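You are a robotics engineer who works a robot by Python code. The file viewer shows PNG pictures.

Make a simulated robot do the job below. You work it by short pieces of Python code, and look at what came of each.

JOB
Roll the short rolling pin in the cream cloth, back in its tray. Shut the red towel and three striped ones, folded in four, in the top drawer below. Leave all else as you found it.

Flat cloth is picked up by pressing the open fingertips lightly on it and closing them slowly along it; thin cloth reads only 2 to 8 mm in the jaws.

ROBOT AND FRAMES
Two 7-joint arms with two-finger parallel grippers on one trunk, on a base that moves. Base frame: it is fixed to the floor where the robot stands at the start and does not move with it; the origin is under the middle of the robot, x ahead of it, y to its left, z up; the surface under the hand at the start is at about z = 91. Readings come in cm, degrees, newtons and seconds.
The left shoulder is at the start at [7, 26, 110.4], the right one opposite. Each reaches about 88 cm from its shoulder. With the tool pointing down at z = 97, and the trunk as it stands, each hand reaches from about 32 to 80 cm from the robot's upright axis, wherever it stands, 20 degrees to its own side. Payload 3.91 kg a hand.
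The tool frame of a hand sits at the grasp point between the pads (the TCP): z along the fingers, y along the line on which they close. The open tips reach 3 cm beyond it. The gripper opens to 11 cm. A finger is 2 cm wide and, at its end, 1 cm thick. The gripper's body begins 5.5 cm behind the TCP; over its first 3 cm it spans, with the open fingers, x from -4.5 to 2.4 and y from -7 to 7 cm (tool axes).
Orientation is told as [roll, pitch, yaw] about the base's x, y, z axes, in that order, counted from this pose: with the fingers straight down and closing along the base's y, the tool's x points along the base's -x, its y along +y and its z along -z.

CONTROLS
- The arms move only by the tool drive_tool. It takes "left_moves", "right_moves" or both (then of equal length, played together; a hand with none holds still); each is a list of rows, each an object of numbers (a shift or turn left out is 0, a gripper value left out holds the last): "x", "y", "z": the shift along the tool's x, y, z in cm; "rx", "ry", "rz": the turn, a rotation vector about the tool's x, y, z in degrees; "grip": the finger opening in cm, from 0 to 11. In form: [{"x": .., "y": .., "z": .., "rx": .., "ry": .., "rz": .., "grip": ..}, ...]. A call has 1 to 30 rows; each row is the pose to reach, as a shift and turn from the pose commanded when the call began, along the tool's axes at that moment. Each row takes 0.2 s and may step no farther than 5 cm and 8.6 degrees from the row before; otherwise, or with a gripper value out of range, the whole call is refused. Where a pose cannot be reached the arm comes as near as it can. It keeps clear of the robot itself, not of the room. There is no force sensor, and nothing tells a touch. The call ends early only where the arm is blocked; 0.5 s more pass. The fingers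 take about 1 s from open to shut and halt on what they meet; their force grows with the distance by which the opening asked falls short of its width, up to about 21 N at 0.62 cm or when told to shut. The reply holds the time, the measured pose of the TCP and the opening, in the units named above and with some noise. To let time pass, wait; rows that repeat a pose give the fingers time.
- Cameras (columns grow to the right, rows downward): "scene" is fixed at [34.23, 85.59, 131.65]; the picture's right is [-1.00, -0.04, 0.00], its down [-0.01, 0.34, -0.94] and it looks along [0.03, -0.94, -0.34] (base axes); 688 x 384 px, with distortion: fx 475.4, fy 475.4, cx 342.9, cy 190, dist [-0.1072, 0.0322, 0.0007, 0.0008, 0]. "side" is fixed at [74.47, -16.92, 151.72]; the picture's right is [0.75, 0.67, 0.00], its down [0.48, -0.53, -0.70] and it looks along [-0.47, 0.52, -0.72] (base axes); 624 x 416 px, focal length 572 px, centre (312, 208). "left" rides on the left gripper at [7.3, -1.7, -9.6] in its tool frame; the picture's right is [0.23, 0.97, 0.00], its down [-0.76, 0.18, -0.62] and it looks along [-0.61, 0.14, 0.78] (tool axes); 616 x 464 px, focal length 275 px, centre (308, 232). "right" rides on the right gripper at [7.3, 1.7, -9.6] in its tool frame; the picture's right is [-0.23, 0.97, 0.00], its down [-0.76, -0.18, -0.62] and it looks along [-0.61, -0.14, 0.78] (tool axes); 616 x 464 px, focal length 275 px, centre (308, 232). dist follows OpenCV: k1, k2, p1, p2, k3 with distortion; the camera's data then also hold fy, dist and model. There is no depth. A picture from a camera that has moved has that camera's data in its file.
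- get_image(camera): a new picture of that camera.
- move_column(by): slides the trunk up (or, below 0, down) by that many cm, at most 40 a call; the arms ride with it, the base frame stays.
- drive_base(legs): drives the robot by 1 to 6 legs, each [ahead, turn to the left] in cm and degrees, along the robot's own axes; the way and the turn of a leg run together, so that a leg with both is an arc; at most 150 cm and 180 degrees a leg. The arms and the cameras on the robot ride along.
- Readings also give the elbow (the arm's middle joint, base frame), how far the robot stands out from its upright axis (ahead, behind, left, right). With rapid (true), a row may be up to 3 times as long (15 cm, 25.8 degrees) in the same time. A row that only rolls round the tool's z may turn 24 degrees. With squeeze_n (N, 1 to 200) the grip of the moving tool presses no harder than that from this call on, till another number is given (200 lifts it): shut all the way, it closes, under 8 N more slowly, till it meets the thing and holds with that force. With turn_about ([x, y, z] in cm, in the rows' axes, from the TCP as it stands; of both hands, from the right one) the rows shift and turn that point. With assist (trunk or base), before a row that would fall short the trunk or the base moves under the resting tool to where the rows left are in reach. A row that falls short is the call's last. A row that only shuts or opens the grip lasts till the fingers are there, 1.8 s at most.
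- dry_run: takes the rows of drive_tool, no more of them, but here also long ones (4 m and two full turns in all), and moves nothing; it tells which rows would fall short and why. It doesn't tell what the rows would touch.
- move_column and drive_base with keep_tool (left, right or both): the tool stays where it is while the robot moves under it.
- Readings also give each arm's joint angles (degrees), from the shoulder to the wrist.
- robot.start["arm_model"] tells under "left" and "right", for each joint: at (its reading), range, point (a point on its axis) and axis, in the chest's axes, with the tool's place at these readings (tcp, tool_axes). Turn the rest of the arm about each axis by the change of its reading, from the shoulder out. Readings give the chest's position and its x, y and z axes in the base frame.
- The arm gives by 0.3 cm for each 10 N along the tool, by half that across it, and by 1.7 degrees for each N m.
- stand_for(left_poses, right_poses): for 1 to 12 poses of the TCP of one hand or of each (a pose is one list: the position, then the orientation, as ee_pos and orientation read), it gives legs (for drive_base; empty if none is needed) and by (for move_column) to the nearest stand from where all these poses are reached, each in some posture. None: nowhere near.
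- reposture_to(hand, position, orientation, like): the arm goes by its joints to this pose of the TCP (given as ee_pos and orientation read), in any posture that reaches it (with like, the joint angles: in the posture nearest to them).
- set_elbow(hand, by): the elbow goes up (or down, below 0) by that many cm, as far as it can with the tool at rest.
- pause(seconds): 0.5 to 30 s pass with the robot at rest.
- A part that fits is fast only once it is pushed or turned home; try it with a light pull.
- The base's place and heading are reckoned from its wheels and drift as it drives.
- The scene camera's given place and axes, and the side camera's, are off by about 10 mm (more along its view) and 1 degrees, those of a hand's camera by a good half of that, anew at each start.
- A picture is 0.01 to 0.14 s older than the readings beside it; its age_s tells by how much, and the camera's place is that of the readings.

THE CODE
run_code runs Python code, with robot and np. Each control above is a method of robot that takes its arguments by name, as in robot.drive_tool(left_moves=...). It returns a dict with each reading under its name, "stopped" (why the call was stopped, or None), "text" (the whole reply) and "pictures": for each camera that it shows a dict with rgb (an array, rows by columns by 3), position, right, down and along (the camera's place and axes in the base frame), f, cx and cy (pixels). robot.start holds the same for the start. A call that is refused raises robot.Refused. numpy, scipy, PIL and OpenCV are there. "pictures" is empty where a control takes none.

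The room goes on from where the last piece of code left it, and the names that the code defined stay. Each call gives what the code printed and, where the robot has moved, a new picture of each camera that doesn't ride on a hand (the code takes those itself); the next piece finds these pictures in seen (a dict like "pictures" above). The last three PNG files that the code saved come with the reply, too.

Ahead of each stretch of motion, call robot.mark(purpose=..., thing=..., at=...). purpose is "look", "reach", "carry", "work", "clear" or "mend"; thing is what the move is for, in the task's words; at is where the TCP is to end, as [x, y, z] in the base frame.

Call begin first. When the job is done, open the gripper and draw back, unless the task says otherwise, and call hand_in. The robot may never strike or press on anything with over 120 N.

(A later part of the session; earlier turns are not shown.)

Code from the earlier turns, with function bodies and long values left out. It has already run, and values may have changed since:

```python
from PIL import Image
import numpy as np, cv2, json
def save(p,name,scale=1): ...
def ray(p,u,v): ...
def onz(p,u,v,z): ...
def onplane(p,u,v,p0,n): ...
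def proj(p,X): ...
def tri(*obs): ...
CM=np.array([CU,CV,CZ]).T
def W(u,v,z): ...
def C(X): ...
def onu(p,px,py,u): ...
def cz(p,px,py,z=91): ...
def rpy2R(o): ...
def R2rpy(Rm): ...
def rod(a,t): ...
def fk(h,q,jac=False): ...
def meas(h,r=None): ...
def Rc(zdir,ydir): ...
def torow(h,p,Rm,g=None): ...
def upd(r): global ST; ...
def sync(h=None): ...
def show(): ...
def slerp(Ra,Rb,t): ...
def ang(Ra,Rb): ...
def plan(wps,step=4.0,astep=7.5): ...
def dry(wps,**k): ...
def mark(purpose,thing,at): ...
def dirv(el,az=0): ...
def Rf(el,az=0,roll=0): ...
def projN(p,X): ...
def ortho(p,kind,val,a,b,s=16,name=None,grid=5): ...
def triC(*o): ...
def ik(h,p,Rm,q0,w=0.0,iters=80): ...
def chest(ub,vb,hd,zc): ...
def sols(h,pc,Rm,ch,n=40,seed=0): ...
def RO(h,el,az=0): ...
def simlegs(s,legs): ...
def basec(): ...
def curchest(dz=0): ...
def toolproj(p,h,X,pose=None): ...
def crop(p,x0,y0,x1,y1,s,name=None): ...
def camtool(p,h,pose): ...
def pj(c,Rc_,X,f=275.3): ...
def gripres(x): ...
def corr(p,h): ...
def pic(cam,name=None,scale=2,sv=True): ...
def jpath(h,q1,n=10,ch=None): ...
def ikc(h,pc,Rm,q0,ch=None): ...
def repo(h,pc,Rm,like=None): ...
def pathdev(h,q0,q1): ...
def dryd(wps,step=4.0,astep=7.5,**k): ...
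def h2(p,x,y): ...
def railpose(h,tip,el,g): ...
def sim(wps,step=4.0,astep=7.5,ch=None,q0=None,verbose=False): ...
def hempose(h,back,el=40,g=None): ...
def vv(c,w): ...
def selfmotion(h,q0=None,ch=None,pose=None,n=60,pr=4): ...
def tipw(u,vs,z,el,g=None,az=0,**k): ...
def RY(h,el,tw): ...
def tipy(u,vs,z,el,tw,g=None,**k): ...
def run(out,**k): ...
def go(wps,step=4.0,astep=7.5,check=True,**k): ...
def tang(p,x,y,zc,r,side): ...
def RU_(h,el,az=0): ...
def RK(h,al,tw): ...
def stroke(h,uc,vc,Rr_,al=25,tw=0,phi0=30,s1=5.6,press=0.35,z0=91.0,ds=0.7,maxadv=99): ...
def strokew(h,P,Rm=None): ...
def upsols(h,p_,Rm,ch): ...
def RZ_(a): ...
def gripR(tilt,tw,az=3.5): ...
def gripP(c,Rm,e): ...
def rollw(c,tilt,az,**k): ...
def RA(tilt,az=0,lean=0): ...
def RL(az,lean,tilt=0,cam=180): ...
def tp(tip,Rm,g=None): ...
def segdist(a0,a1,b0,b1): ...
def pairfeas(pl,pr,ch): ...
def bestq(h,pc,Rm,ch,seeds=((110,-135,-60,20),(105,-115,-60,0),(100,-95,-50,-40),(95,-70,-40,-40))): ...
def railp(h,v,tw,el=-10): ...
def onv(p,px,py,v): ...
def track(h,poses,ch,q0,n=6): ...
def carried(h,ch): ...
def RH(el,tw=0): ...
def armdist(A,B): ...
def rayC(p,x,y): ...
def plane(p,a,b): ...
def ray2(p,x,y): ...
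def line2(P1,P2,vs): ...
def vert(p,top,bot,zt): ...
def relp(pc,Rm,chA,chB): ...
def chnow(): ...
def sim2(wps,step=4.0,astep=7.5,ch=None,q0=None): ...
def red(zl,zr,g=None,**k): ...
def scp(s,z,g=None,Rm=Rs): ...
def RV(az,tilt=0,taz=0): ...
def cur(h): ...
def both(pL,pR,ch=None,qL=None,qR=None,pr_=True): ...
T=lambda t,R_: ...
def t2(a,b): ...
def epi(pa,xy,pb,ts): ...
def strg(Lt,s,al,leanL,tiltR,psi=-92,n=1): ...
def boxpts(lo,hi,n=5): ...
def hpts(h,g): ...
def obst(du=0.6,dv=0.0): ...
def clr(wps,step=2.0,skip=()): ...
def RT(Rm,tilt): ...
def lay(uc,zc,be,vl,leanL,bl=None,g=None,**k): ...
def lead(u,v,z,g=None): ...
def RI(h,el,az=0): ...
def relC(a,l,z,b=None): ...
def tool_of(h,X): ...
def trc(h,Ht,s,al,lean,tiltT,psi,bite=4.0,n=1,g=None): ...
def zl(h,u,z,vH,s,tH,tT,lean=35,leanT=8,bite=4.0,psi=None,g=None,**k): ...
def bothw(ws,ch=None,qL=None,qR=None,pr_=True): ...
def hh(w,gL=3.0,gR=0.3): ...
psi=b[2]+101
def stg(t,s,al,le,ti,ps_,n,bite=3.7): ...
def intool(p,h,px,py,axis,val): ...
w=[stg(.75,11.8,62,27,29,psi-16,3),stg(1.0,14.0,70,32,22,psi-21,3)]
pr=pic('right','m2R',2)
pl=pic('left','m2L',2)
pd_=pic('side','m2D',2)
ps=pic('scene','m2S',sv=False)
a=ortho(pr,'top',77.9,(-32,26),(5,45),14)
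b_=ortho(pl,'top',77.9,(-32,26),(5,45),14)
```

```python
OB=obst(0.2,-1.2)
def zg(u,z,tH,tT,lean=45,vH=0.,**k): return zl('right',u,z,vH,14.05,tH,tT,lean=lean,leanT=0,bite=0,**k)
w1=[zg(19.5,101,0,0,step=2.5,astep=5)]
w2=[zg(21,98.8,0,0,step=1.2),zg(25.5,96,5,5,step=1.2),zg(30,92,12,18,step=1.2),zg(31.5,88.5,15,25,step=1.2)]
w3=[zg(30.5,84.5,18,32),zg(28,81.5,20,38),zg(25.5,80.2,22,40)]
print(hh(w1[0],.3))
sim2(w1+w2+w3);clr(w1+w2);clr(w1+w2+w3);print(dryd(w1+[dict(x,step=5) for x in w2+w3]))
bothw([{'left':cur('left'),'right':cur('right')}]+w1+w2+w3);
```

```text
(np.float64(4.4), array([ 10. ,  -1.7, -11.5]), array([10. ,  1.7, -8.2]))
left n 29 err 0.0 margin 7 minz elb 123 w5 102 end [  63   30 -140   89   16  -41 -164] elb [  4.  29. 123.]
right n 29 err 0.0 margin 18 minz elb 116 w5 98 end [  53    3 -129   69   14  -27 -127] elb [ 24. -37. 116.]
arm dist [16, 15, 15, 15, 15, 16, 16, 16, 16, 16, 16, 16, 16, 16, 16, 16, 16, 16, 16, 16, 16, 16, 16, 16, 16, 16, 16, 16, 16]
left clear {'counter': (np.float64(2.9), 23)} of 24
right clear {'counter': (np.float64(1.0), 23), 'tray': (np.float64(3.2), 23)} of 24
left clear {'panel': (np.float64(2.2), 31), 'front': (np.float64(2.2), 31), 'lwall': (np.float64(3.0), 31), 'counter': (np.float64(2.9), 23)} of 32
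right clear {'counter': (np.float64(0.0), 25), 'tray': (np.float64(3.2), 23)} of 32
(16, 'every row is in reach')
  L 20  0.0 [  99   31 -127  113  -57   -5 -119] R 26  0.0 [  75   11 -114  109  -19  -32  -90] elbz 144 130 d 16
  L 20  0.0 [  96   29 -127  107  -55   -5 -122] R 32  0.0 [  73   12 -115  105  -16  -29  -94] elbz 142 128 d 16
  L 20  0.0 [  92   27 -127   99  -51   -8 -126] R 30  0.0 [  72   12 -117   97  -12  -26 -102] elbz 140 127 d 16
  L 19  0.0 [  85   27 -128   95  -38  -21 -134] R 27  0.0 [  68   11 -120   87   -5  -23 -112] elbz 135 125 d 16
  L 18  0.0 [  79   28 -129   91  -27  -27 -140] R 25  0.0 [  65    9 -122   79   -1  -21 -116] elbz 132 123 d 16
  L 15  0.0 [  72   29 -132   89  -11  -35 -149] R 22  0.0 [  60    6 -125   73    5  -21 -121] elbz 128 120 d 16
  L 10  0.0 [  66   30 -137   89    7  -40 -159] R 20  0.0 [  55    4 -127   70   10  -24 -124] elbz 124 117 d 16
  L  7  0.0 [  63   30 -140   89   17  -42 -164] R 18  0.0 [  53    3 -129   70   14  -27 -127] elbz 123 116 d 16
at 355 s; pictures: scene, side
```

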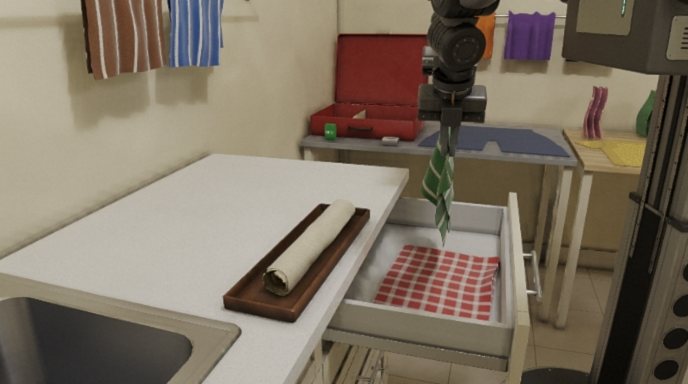

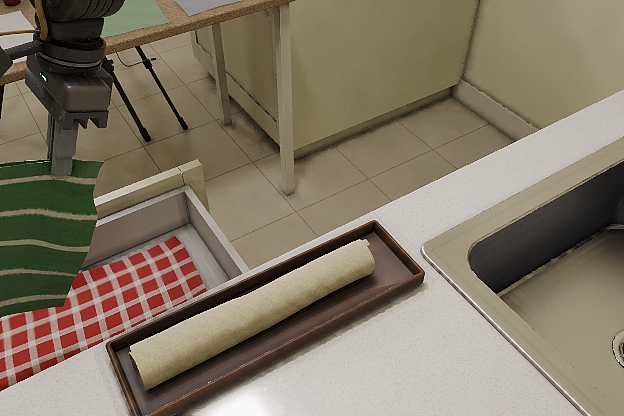

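```python
def zz(h,u,z,vH,s,tH,tT,lean=42,yawH=0,leanT=0,duT=0,dzT=0,g=None,**k):
    "holder's grip point at (u,vH,z), tracer's tip s along v; tilts toward +u; yawH turns the holder's fingers toward +u"
    o='left' if h=='right' else 'right';sg=1 if h=='right' else -1;psi=90*sg
    RHd=RT(RV(psi-sg*yawH,lean,psi-sg*yawH),tH);RTr=RT(RV(-psi,leanT,-psi),tT);G=np.array([u,vH,z]);P=G+[duT,sg*np.sqrt(s*s-duT**2-dzT**2),dzT]
    return dict({h:tp(G+0.7*C(RHd[:,2]),RHd,g),o:tp(P,RTr,g)},**k)
def zg(u,z,tH,tT,yawH=0,**k): return zz('right',u,z,0.,14.05,tH,tT,yawH=yawH,**k)
w1=[zg(18.5,101.5,0,0,step=2.5,astep=5)]
w2=[zg(20,98.8,0,0,step=1.2),zg(24.5,96,6,6,3,step=1.2),zg(28.5,92,15,18,7,step=1.2),zg(29.3,88.5,20,25,10,step=1.2)]
w3=[zg(28.5,84.5,22,32,10),zg(26.5,81.5,24,36,8),zg(24.5,80.2,25,38,6)]
sim2(w1+w2+w3);clr(w1+w2+w3,1.0)
mark('carry','green striped towel',w1[-1]['right'][0])
r=upd(robot.drive_tool(left_moves=[{'grip':0}],squeeze_n=200))
go(w1);show()
pr=pic('right','m3R',2);pl=pic('left','m3L',2);pd_=pic('side','m3D',sv=False);ps=pic('scene','m3S',sv=False)
a=crop(pd_,0,160,200,400,3);b_=crop(ps,400,130,520,310,4);Image.fromarray(np.hstack([a,b_])).save('m3c.png')
```

```text
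left n 28 err 0.0 margin 8 minz elb 123 w5 103 end [  63   31 -139   91   13  -42 -164] elb [  4.  30. 123.]
right n 28 err 0.0 margin 11 minz elb 116 w5 98 end [  53   -1 -136   71   18  -40 -120] elb [ 24. -34. 116.]
arm dist [16, 15, 15, 15, 15, 15, 16, 16, 16, 16, 16, 16, 16, 16, 16, 16, 16, 16, 16, 16, 16, 16, 16, 16, 16, 16, 16, 16]
left clear {'panel': (np.float64(1.5), 35), 'front': (np.float64(1.7), 35), 'lwall': (np.float64(3.1), 35)} of 36
right clear {'front': (np.float64(3.4), 35), 'counter': (np.float64(2.6), 25)} of 36
left C [ 18.44  14.11 104.44] z [-0.   -0.01 -1.  ] y [-1. -0.  0.] g 0.3 err [-0.06  0.06 -0.06] 0.4 q [97.5, 32.7, -124.0, 114.4, -59.9, -5.7, -118.8] elb [  7.87  31.31 143.  ]
right C [ 18.5   -1.25 103.37] z [ 0.    0.68 -0.73] y [ 1. -0. -0.] g 0.26 err [-0.    0.29  0.16] 0.7 q [77.2, 8.7, -113.5, 110.2, -24.0, -33.5, -84.3] elb [ 32.68 -37.67 130.9 ]
t 357.6 base [-22.79, -17.19, 1.4] chest [-22.94, -17.3, 140.43] stopped None
at 359 s; pictures: scene, side, m3R.png, m3L.png, m3c.png
```

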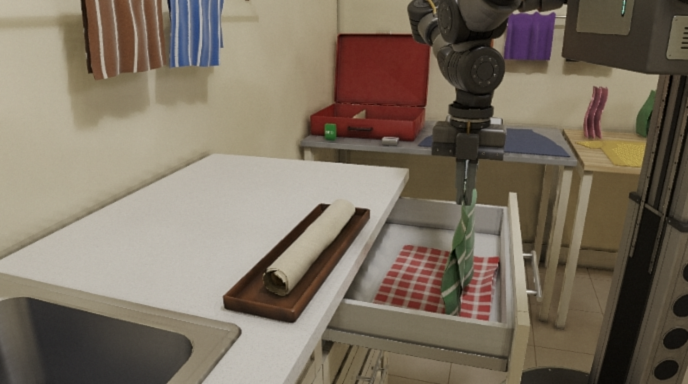

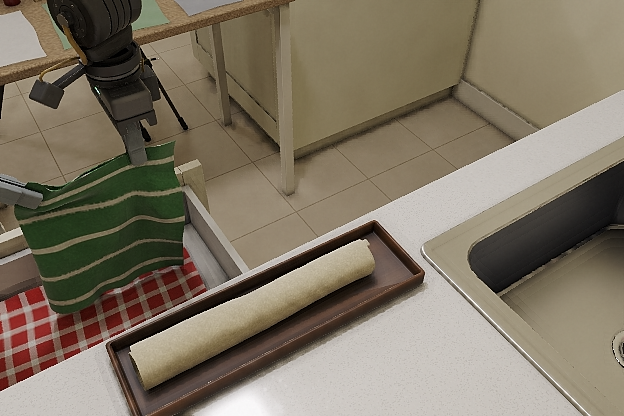

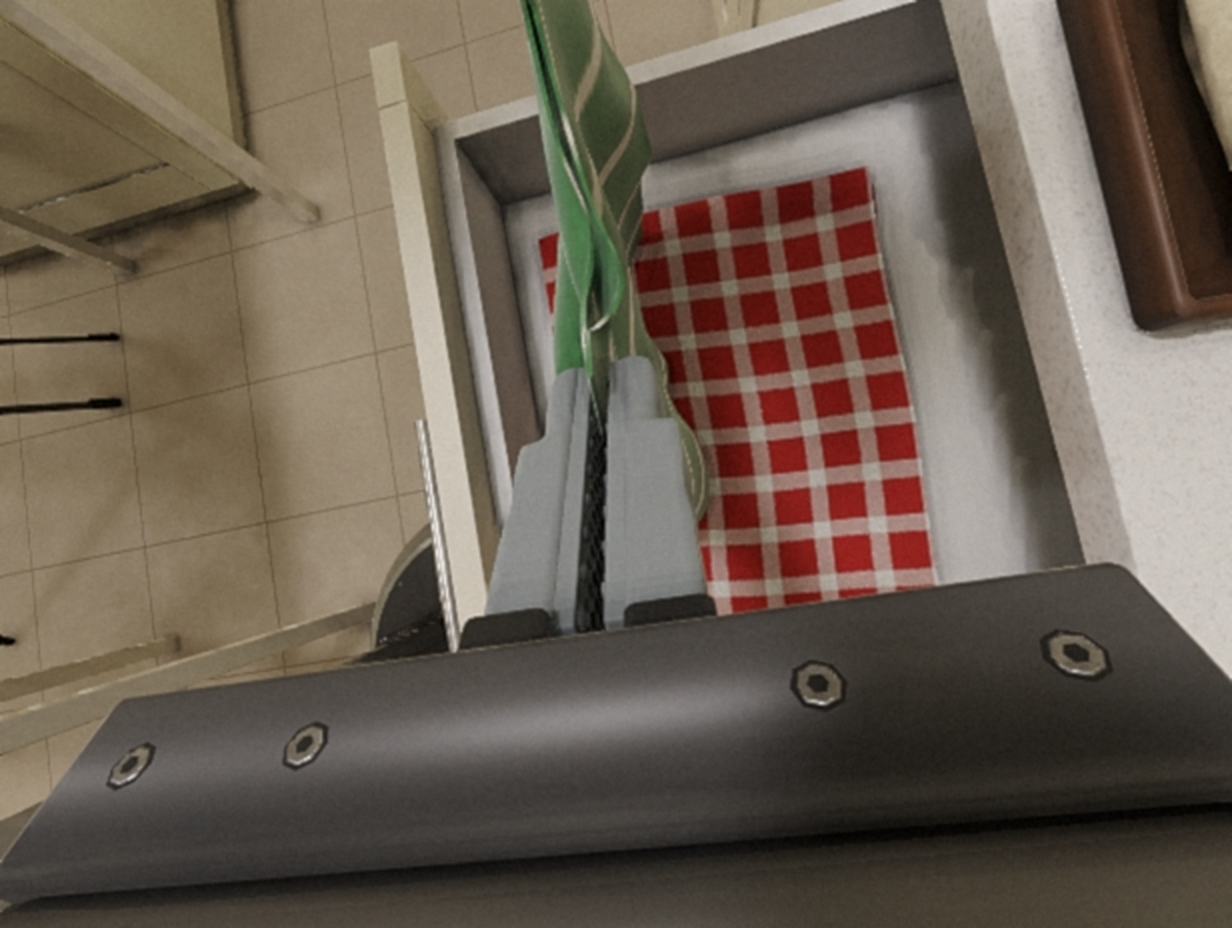

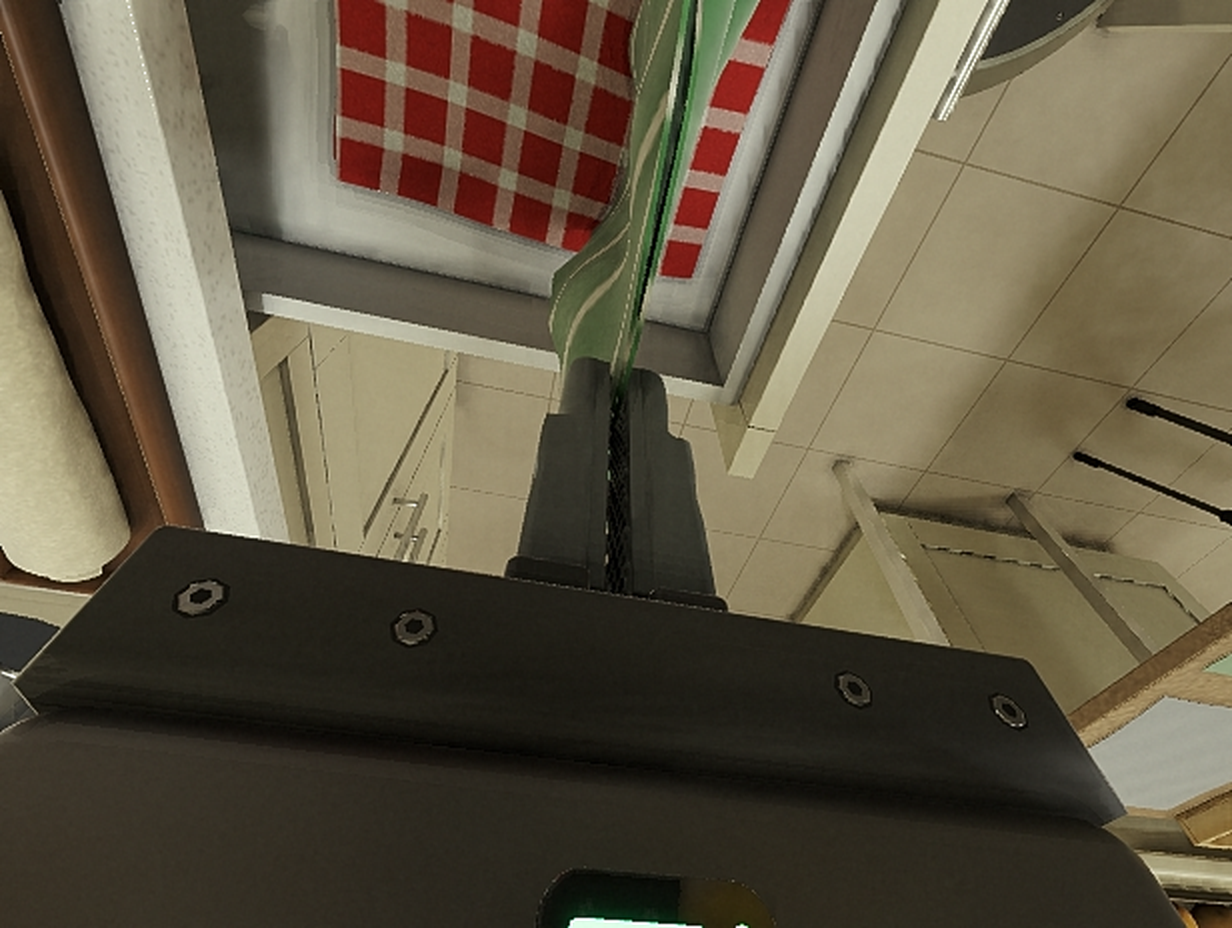

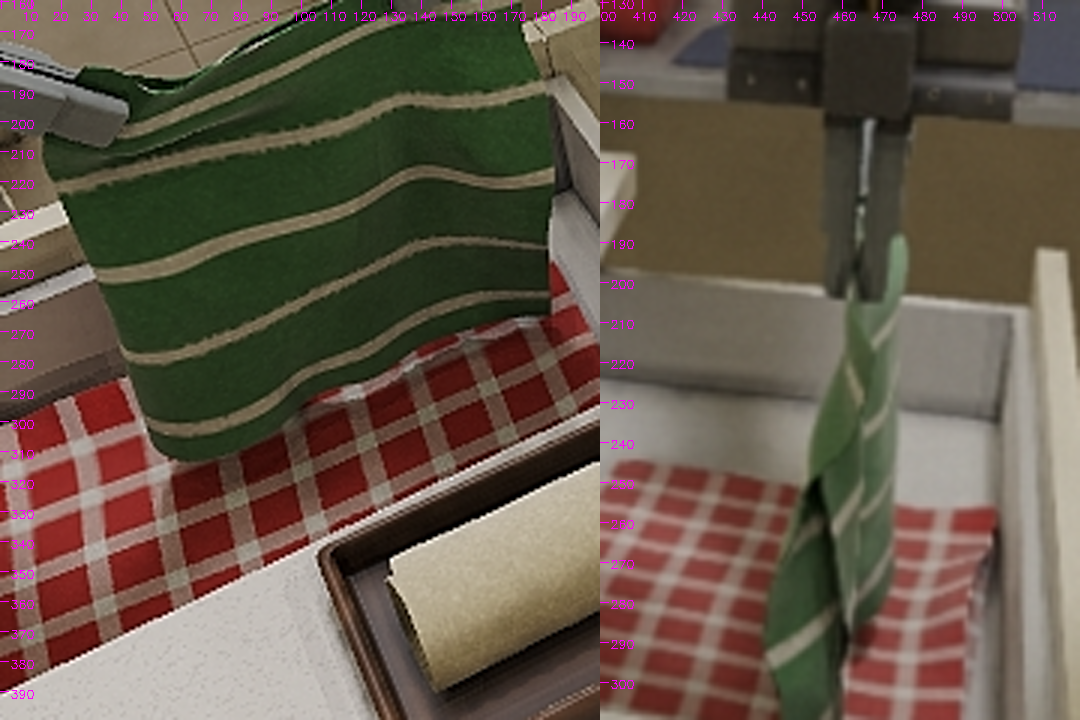

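```python
def zg(u,z,tH,tT,yawH=0,**k): return zz('right',u,z,0.1,13.7,tH,tT,yawH=yawH,**k)
w2=[zg(19.5,99,0,0,step=1.3),zg(24.5,96,6,6,3,step=1.3),zg(28.5,92,15,18,7,step=1.3),zg(29.3,88.5,20,25,10,step=1.3)]
mark('work','green striped towel',w2[-1]['right'][0])
go(w2);show()
pr=pic('right','m4R',2);pl=pic('left','m4L',2);pd_=pic('side','m4D',sv=False);ps=pic('scene','m4S',sv=False)
a=crop(pd_,0,200,220,416,3);b_=crop(ps,370,190,514,325,4.8);Image.fromarray(np.hstack([a,b_])).save('m4c.png')
```

```text
left C [27.89 13.84 91.11] z [ 0.42  0.   -0.91] y [-0.91 -0.   -0.42] g 0.3 err [-0.15  0.04 -0.11] 0.3 q [77.1, 30.4, -125.6, 94.7, -28.7, -31.0, -142.2] elb [  7.76  29.83 131.1 ]
right C [28.43 -1.24 90.18] z [ 0.36  0.66 -0.65] y [ 0.93 -0.18  0.34] g 0.26 err [-0.03  0.17  0.17] 0.5 q [63.5, 5.7, -126.3, 84.5, 6.1, -40.7, -112.5] elb [ 28.78 -37.09 121.9 ]
t 362.6 base [-22.79, -17.19, 1.4] chest [-22.96, -17.33, 140.46] stopped None
at 363 s; pictures: scene, side, m4R.png, m4L.png, m4c.png
```

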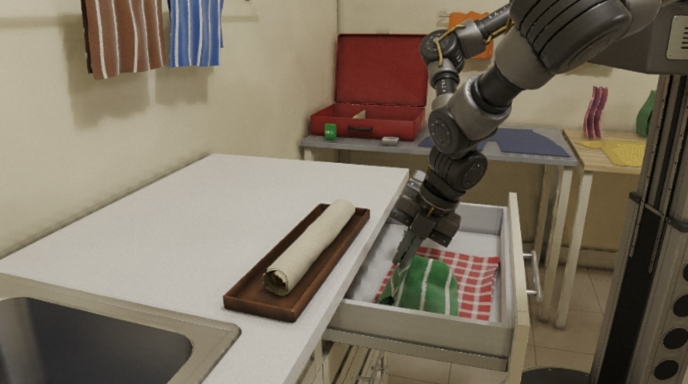

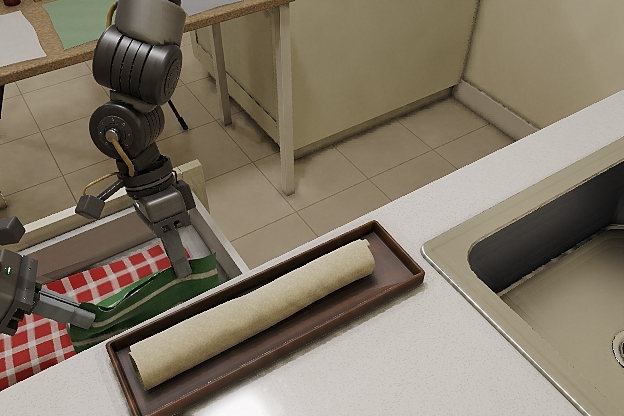

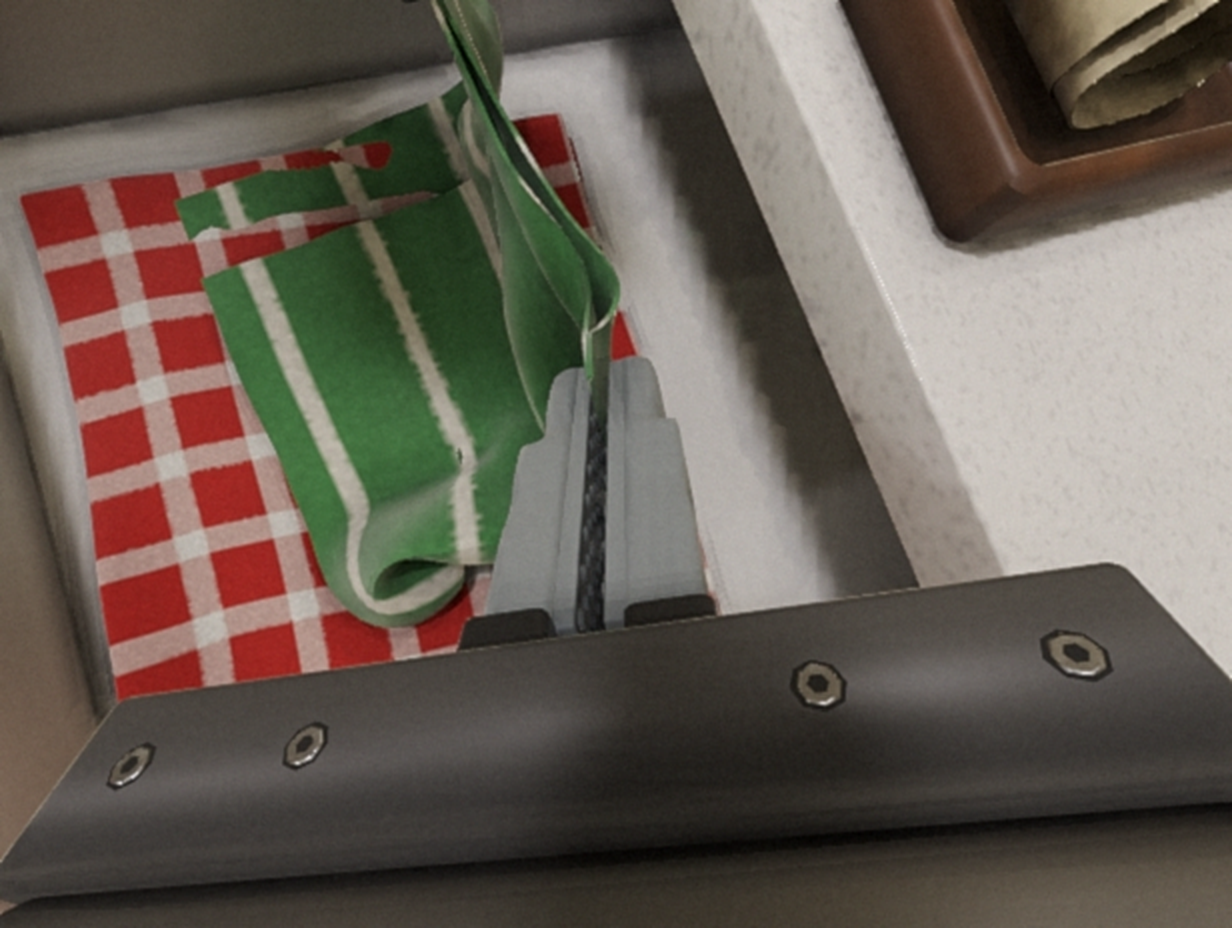

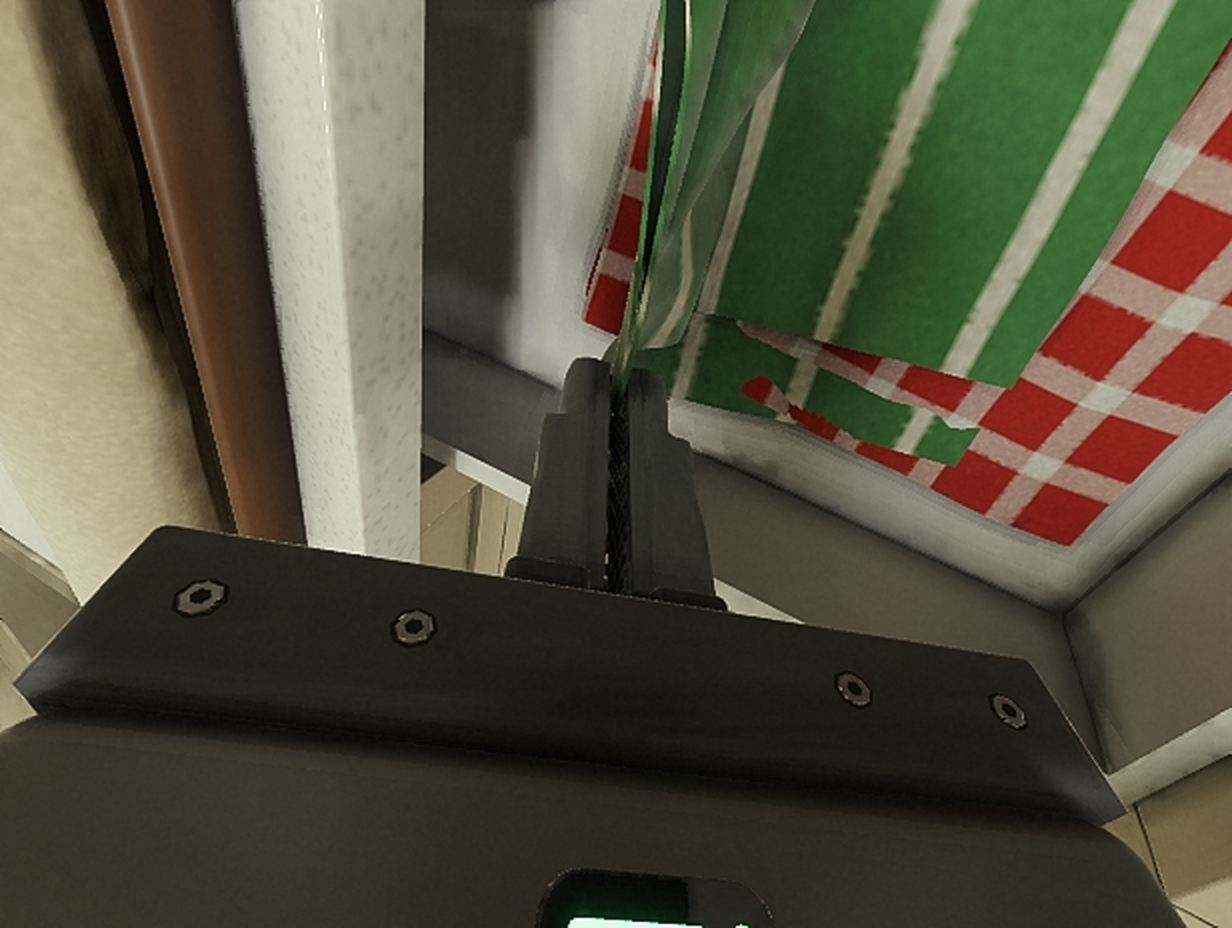

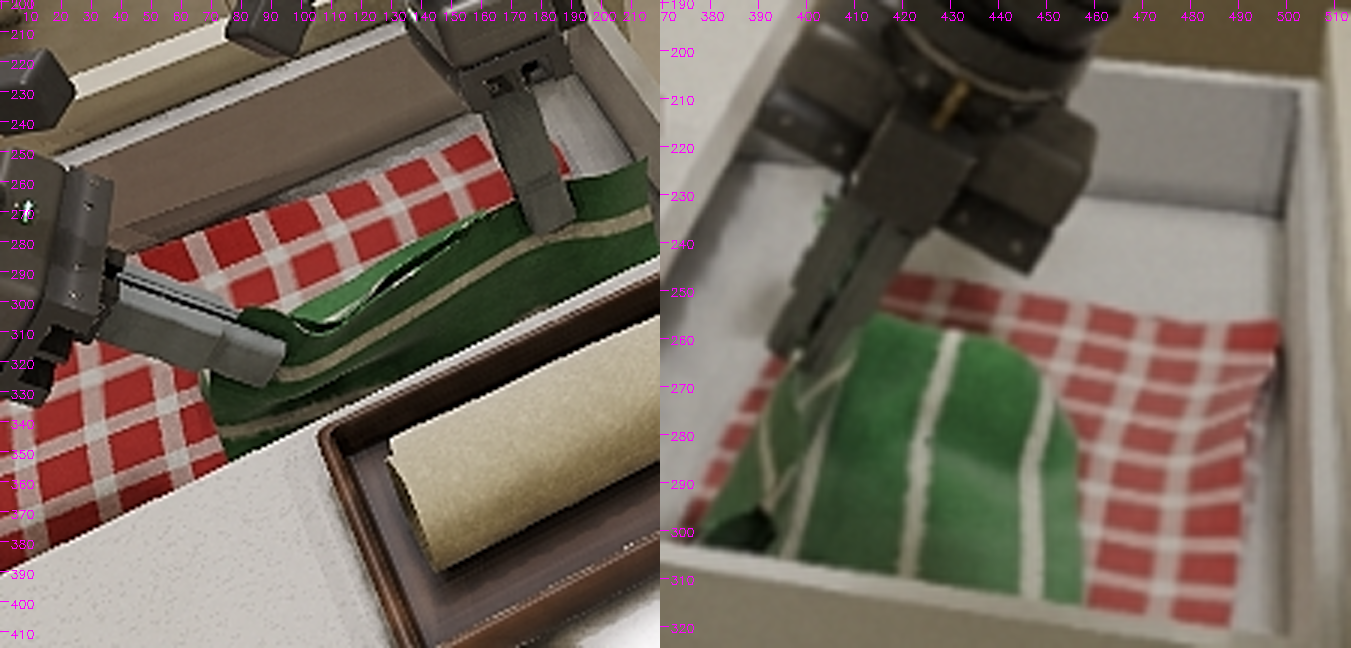

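```python
a=ortho(pr,'top',78.2,(-10,24),(8,40),24,grid=2);b_=ortho(pl,'top',78.2,(-10,24),(8,40),24,grid=2)
Image.fromarray(np.hstack([a,b_])).save('m4o.png')
print(triC(h2(pr,203,279),h2(pl,1012,389)),triC(h2(pr,176,201),h2(pl,955,466)))
```

```text
(array([17.1 , 13.68, 76.02]), [0.15, 0.15]) (array([16.9 , 17.68, 75.89]), [0.18, 0.18])
at 363 s; pictures: m4o.png
```

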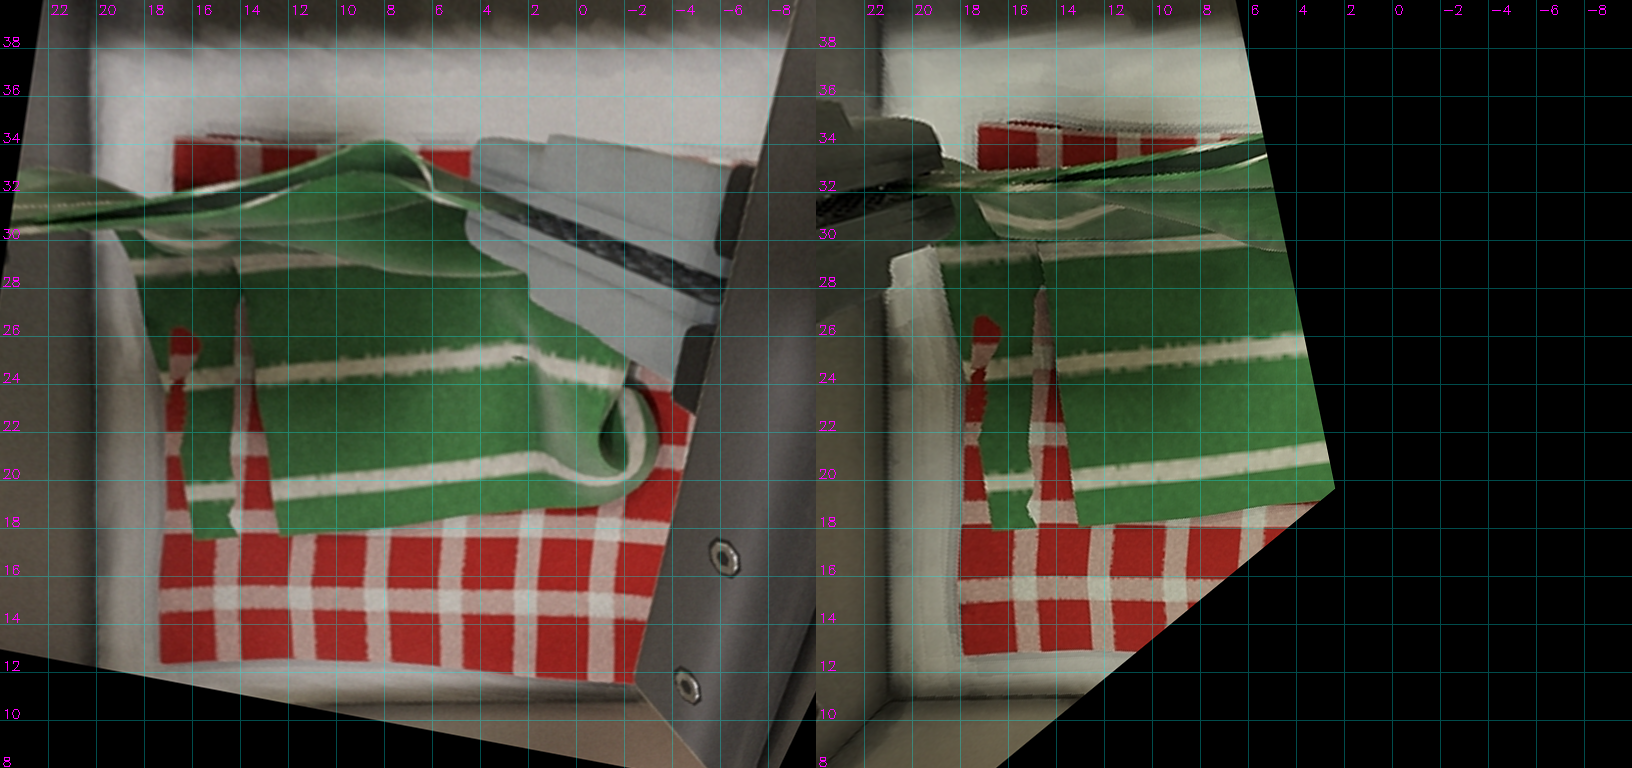

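```python
OB=obst(0.5,-1.2)
def zg(u,z,tH,tT,yawH=0,**k): return zz('right',u,z,-0.2,13.7,tH,tT,yawH=yawH,**k)
w3=[zg(26.5,86.3,20,25,8,duT=-.3,step=1.3),zg(23.8,83.6,17,20,3,duT=-.6,step=1.3),zg(21.9,81.3,14,15,0,duT=-.9,step=1.2),zg(21.3,80.2,13,14,0,duT=-.9,dzT=-.2,step=1.0)]
sim2(w3);clr(w3,1.0)
print([x[h][0].round(1) for x in w3[-1:] for h in('left','right')])
for h in('left','right'):
    p,Rm,_=w3[-1][h];X=p+(hpts(h,3.5)@Rm.T)@CM;print(h,X[:,2].min().round(1),X[X[:,2]<88][:,0].min().round(1))
```

```text
left n 11 err 0.0 margin 18 minz elb 126 w5 109 end [  69   29 -129   91  -29  -28 -142] elb [  7.  29. 126.]
right n 11 err 0.0 margin 16 minz elb 117 w5 100 end [  56    1 -131   75    7  -29 -114] elb [ 25. -35. 117.]
arm dist [15, 15, 15, 15, 15, 15, 15, 15, 15, 15, 15]
left clear {'panel': (np.float64(2.2), 10), 'front': (np.float64(1.9), 10), 'lwall': (np.float64(3.9), 10)} of 11
right clear {'panel': (np.float64(3.3), 10), 'front': (np.float64(2.5), 10), 'counter': (np.float64(3.5), 0)} of 11
[array([19.7, 13.5, 82.9]), array([20.9, -1.7, 81.9])]
left 79.3 11.3
right 78.4 12.5
at 363 s; pictures: none, as the robot has not moved
```

```python
w3[-2]=zg(22.1,81.6,14,15,0,duT=-.9,dzT=-.2,step=1.2);w3[-1]=zg(21.4,80.7,13,14,0,duT=-.9,dzT=-.5,step=1.0)
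mark('work','green striped towel',w3[-1]['right'][0])
go(w3);show()
pr=pic('right','m5R',2);pl=pic('left','m5L',2);pd_=pic('side','m5D',sv=False);ps=pic('scene','m5S',sv=False)
a=crop(pd_,0,200,220,416,3);b_=crop(ps,370,190,514,325,4.8);Image.fromarray(np.hstack([a,b_])).save('m5c.png')
```

```text
left C [19.7  13.52 83.12] z [ 0.24 -0.   -0.97] y [-0.97  0.   -0.24] g 0.3 err [-0.08  0.05  0.01] 0.2 q [67.4, 30.3, -125.8, 91.2, -30.5, -29.0, -143.9] elb [  5.83  29.3  125.8 ]
right C [21.03 -1.58 82.52] z [ 0.17  0.67 -0.72] y [ 0.97 -0.    0.23] g 0.26 err [0.01 0.16 0.15] 0.5 q [52.8, 4.1, -123.9, 76.1, 4.3, -28.8, -121.0] elb [ 24.69 -37.28 116.1 ]
t 365.3 base [-22.79, -17.19, 1.4] chest [-22.97, -17.35, 140.47] stopped None
at 365 s; pictures: scene, side, m5R.png, m5L.png, m5c.png
```

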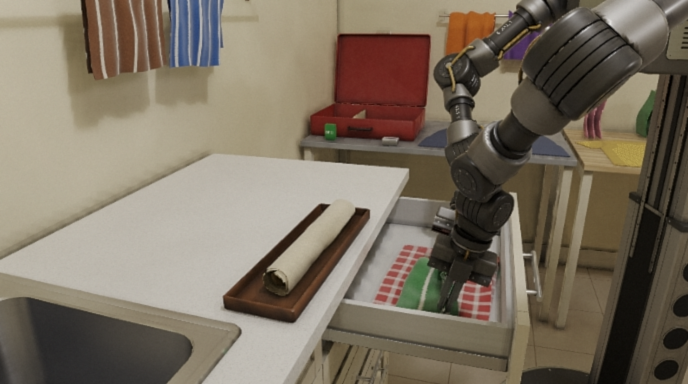

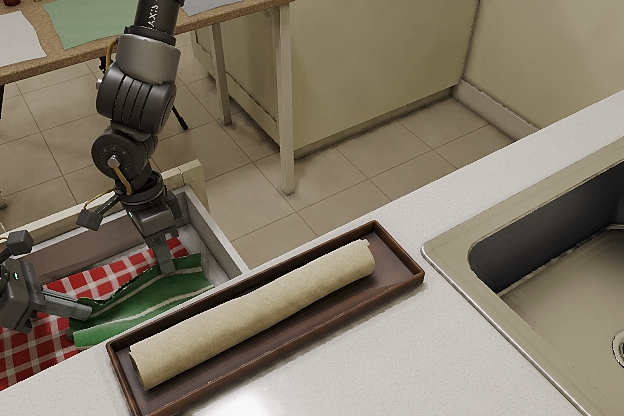

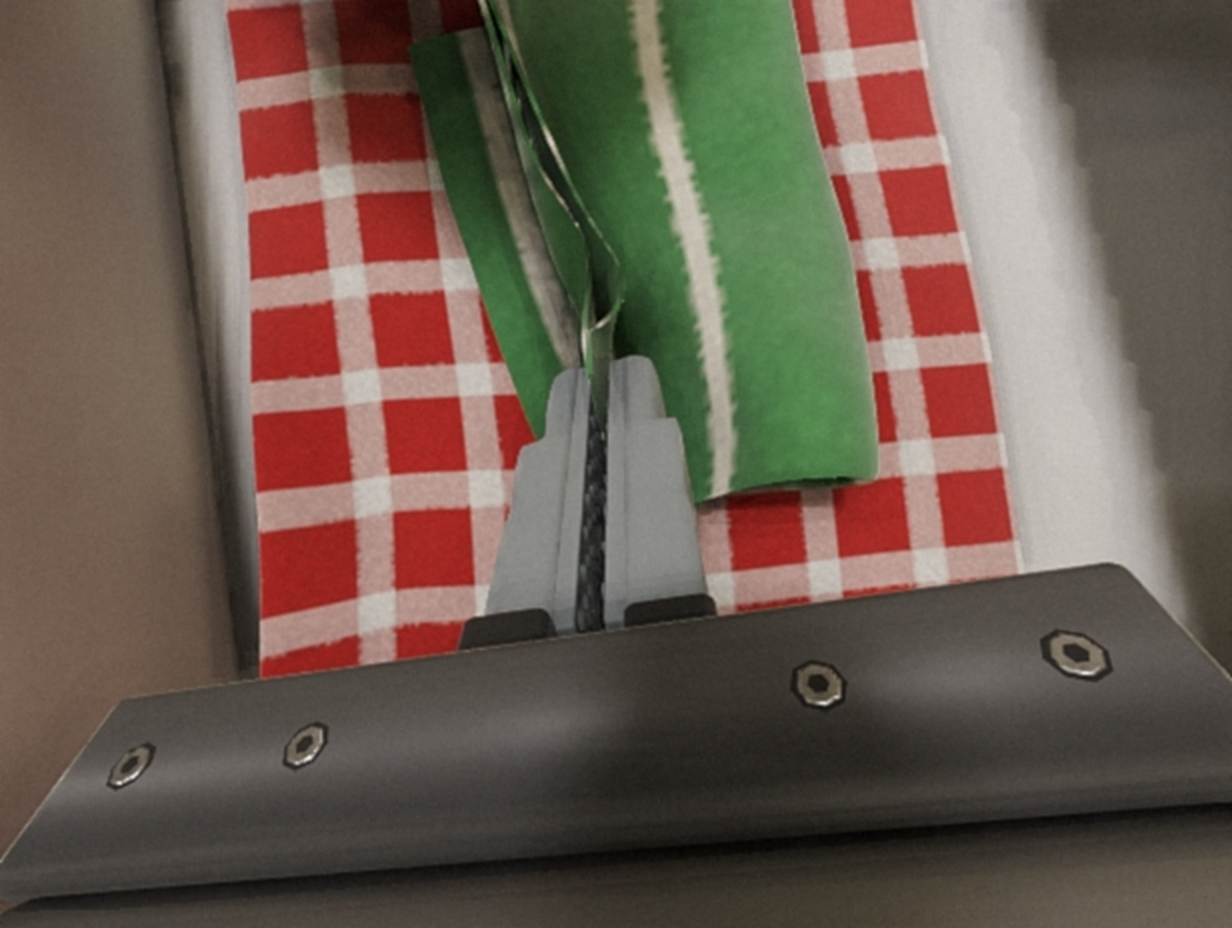

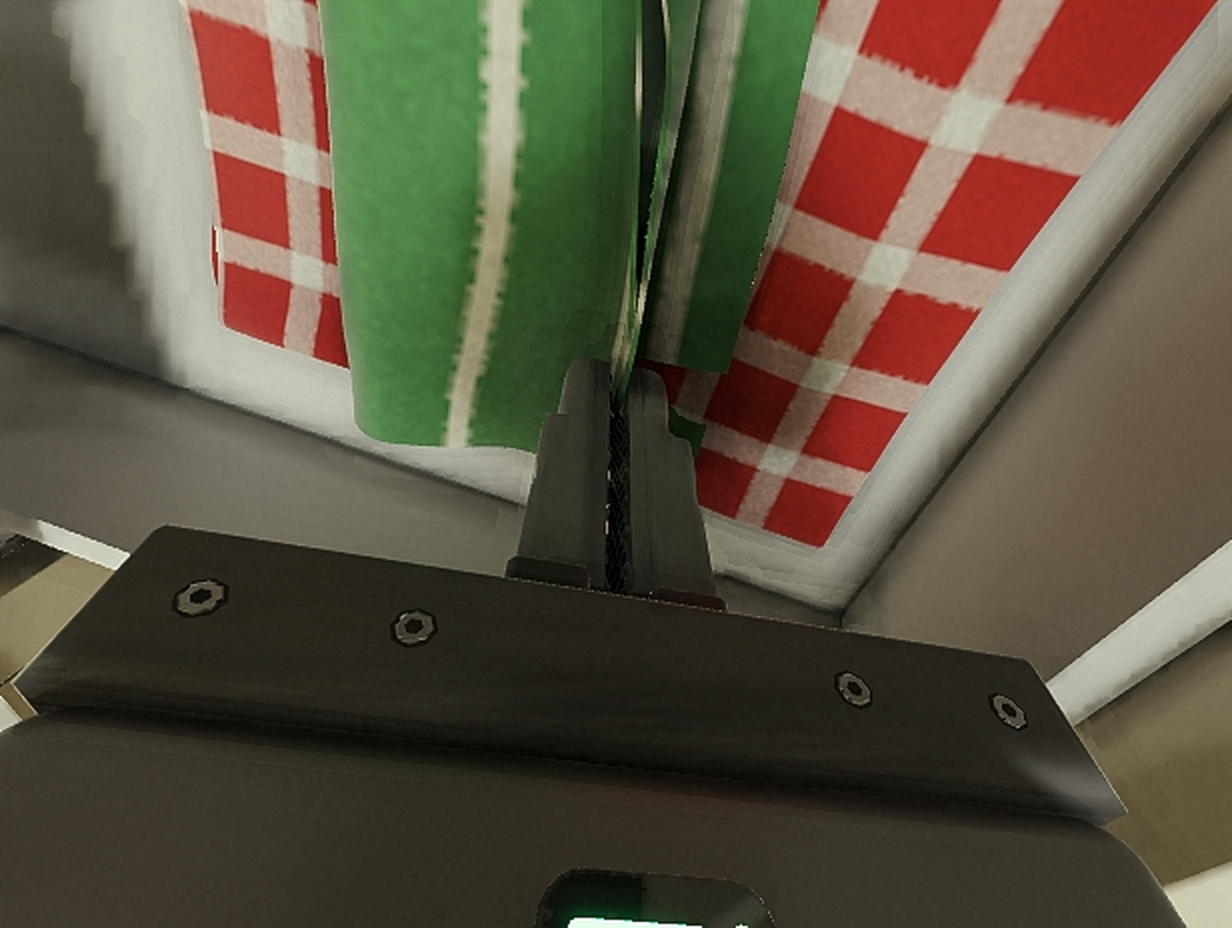

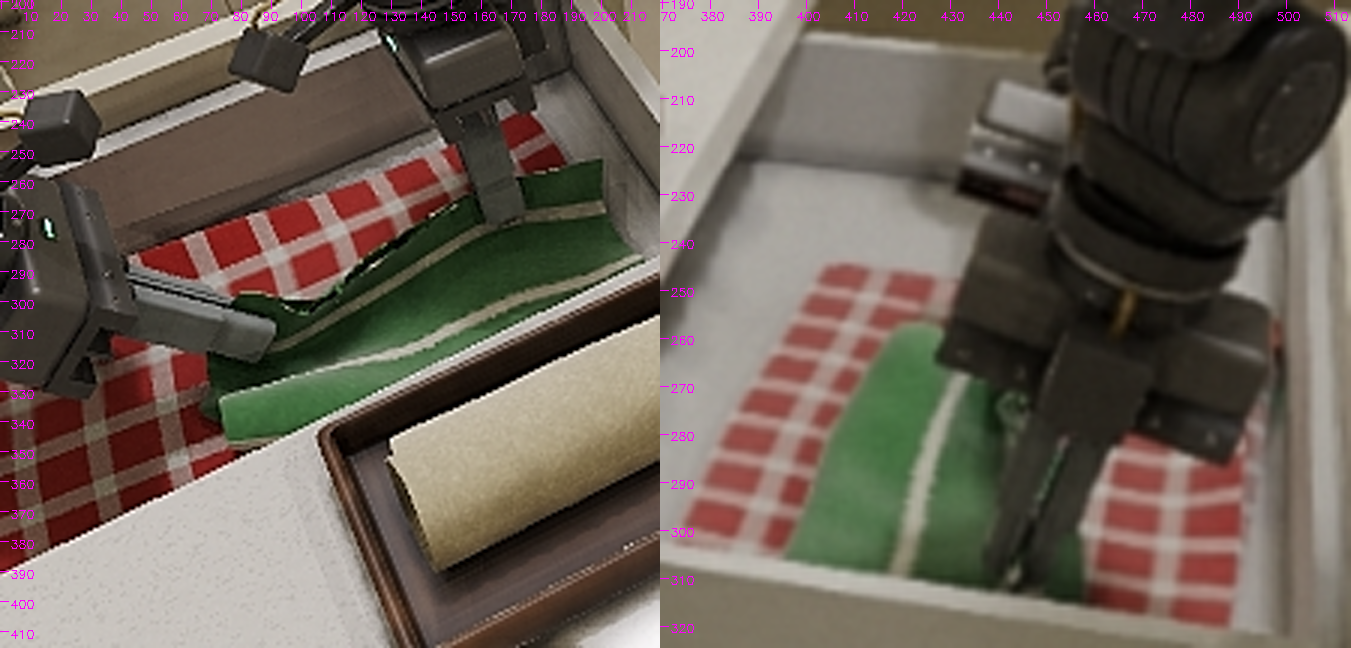

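```python
def shifted(w,dL,dR,g,**k): return dict({'left':(w['left'][0]+dL,w['left'][1],g),'right':(w['right'][0]+dR,w['right'][1],g)},**k)
a1=zz('right',20.3,81.0,-0.2,13.7,9,9,duT=-.9,dzT=-.5,g=3.0,n=4)
a2=zz('right',19.0,83.8,-1.5,15.0,6,5,duT=-.9,dzT=-.3,g=3.6,n=4)
a3=zz('right',20,97,-6,19,0,5,lean=25,g=4.2,step=3.5)
w=[a1,a2,a3];sim2(w);clr(w,1.0)
mark('clear','green striped towel',a3['right'][0])
go(w);show()
pr=pic('right','m6R',2);pl=pic('left','m6L',2)
a=ortho(pr,'top',78.6,(-10,24),(8,40),24,grid=2);b_=ortho(pl,'top',78.6,(-10,24),(8,40),24,grid=2)
Image.fromarray(np.hstack([a,b_])).save('m6o.png')
```

```text
left n 13 err 0.0 margin 21 minz elb 126 w5 109 end [  88   33 -120  111  -59  -16 -122] elb [  8.  31. 138.]
right n 13 err 0.0 margin 24 minz elb 116 w5 101 end [  76    8 -109  107  -48  -28  -76] elb [ 32. -38. 130.]
arm dist [15, 15, 15, 15, 16, 16, 16, 17, 17, 18, 19, 19, 20]
left clear {'panel': (np.float64(2.2), 4), 'front': (np.float64(2.3), 0)} of 13
right clear {'panel': (np.float64(2.5), 7), 'front': (np.float64(1.5), 6)} of 13
left C [19.73 13.09 99.97] z [ 0.09  0.   -1.  ] y [-1.   -0.   -0.09] g 4.22 err [-0.01  0.09 -0.02] 0.2 q [88.1, 32.7, -119.3, 111.0, -59.4, -16.4, -121.8] elb [  7.89  31.22 137.8 ]
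right C [20.   -7.02 99.09] z [ 0.    0.42 -0.91] y [ 1. -0. -0.] g 4.18 err [ 0.   -0.05  0.01] 0.1 q [76.2, 8.3, -110.1, 107.2, -47.0, -28.3, -75.2] elb [ 32.5  -37.41 130.4 ]
t 368.7 base [-22.79, -17.19, 1.4] chest [-22.94, -17.35, 140.46] stopped None
at 369 s; pictures: scene, side, m6R.png, m6L.png, m6o.png
```

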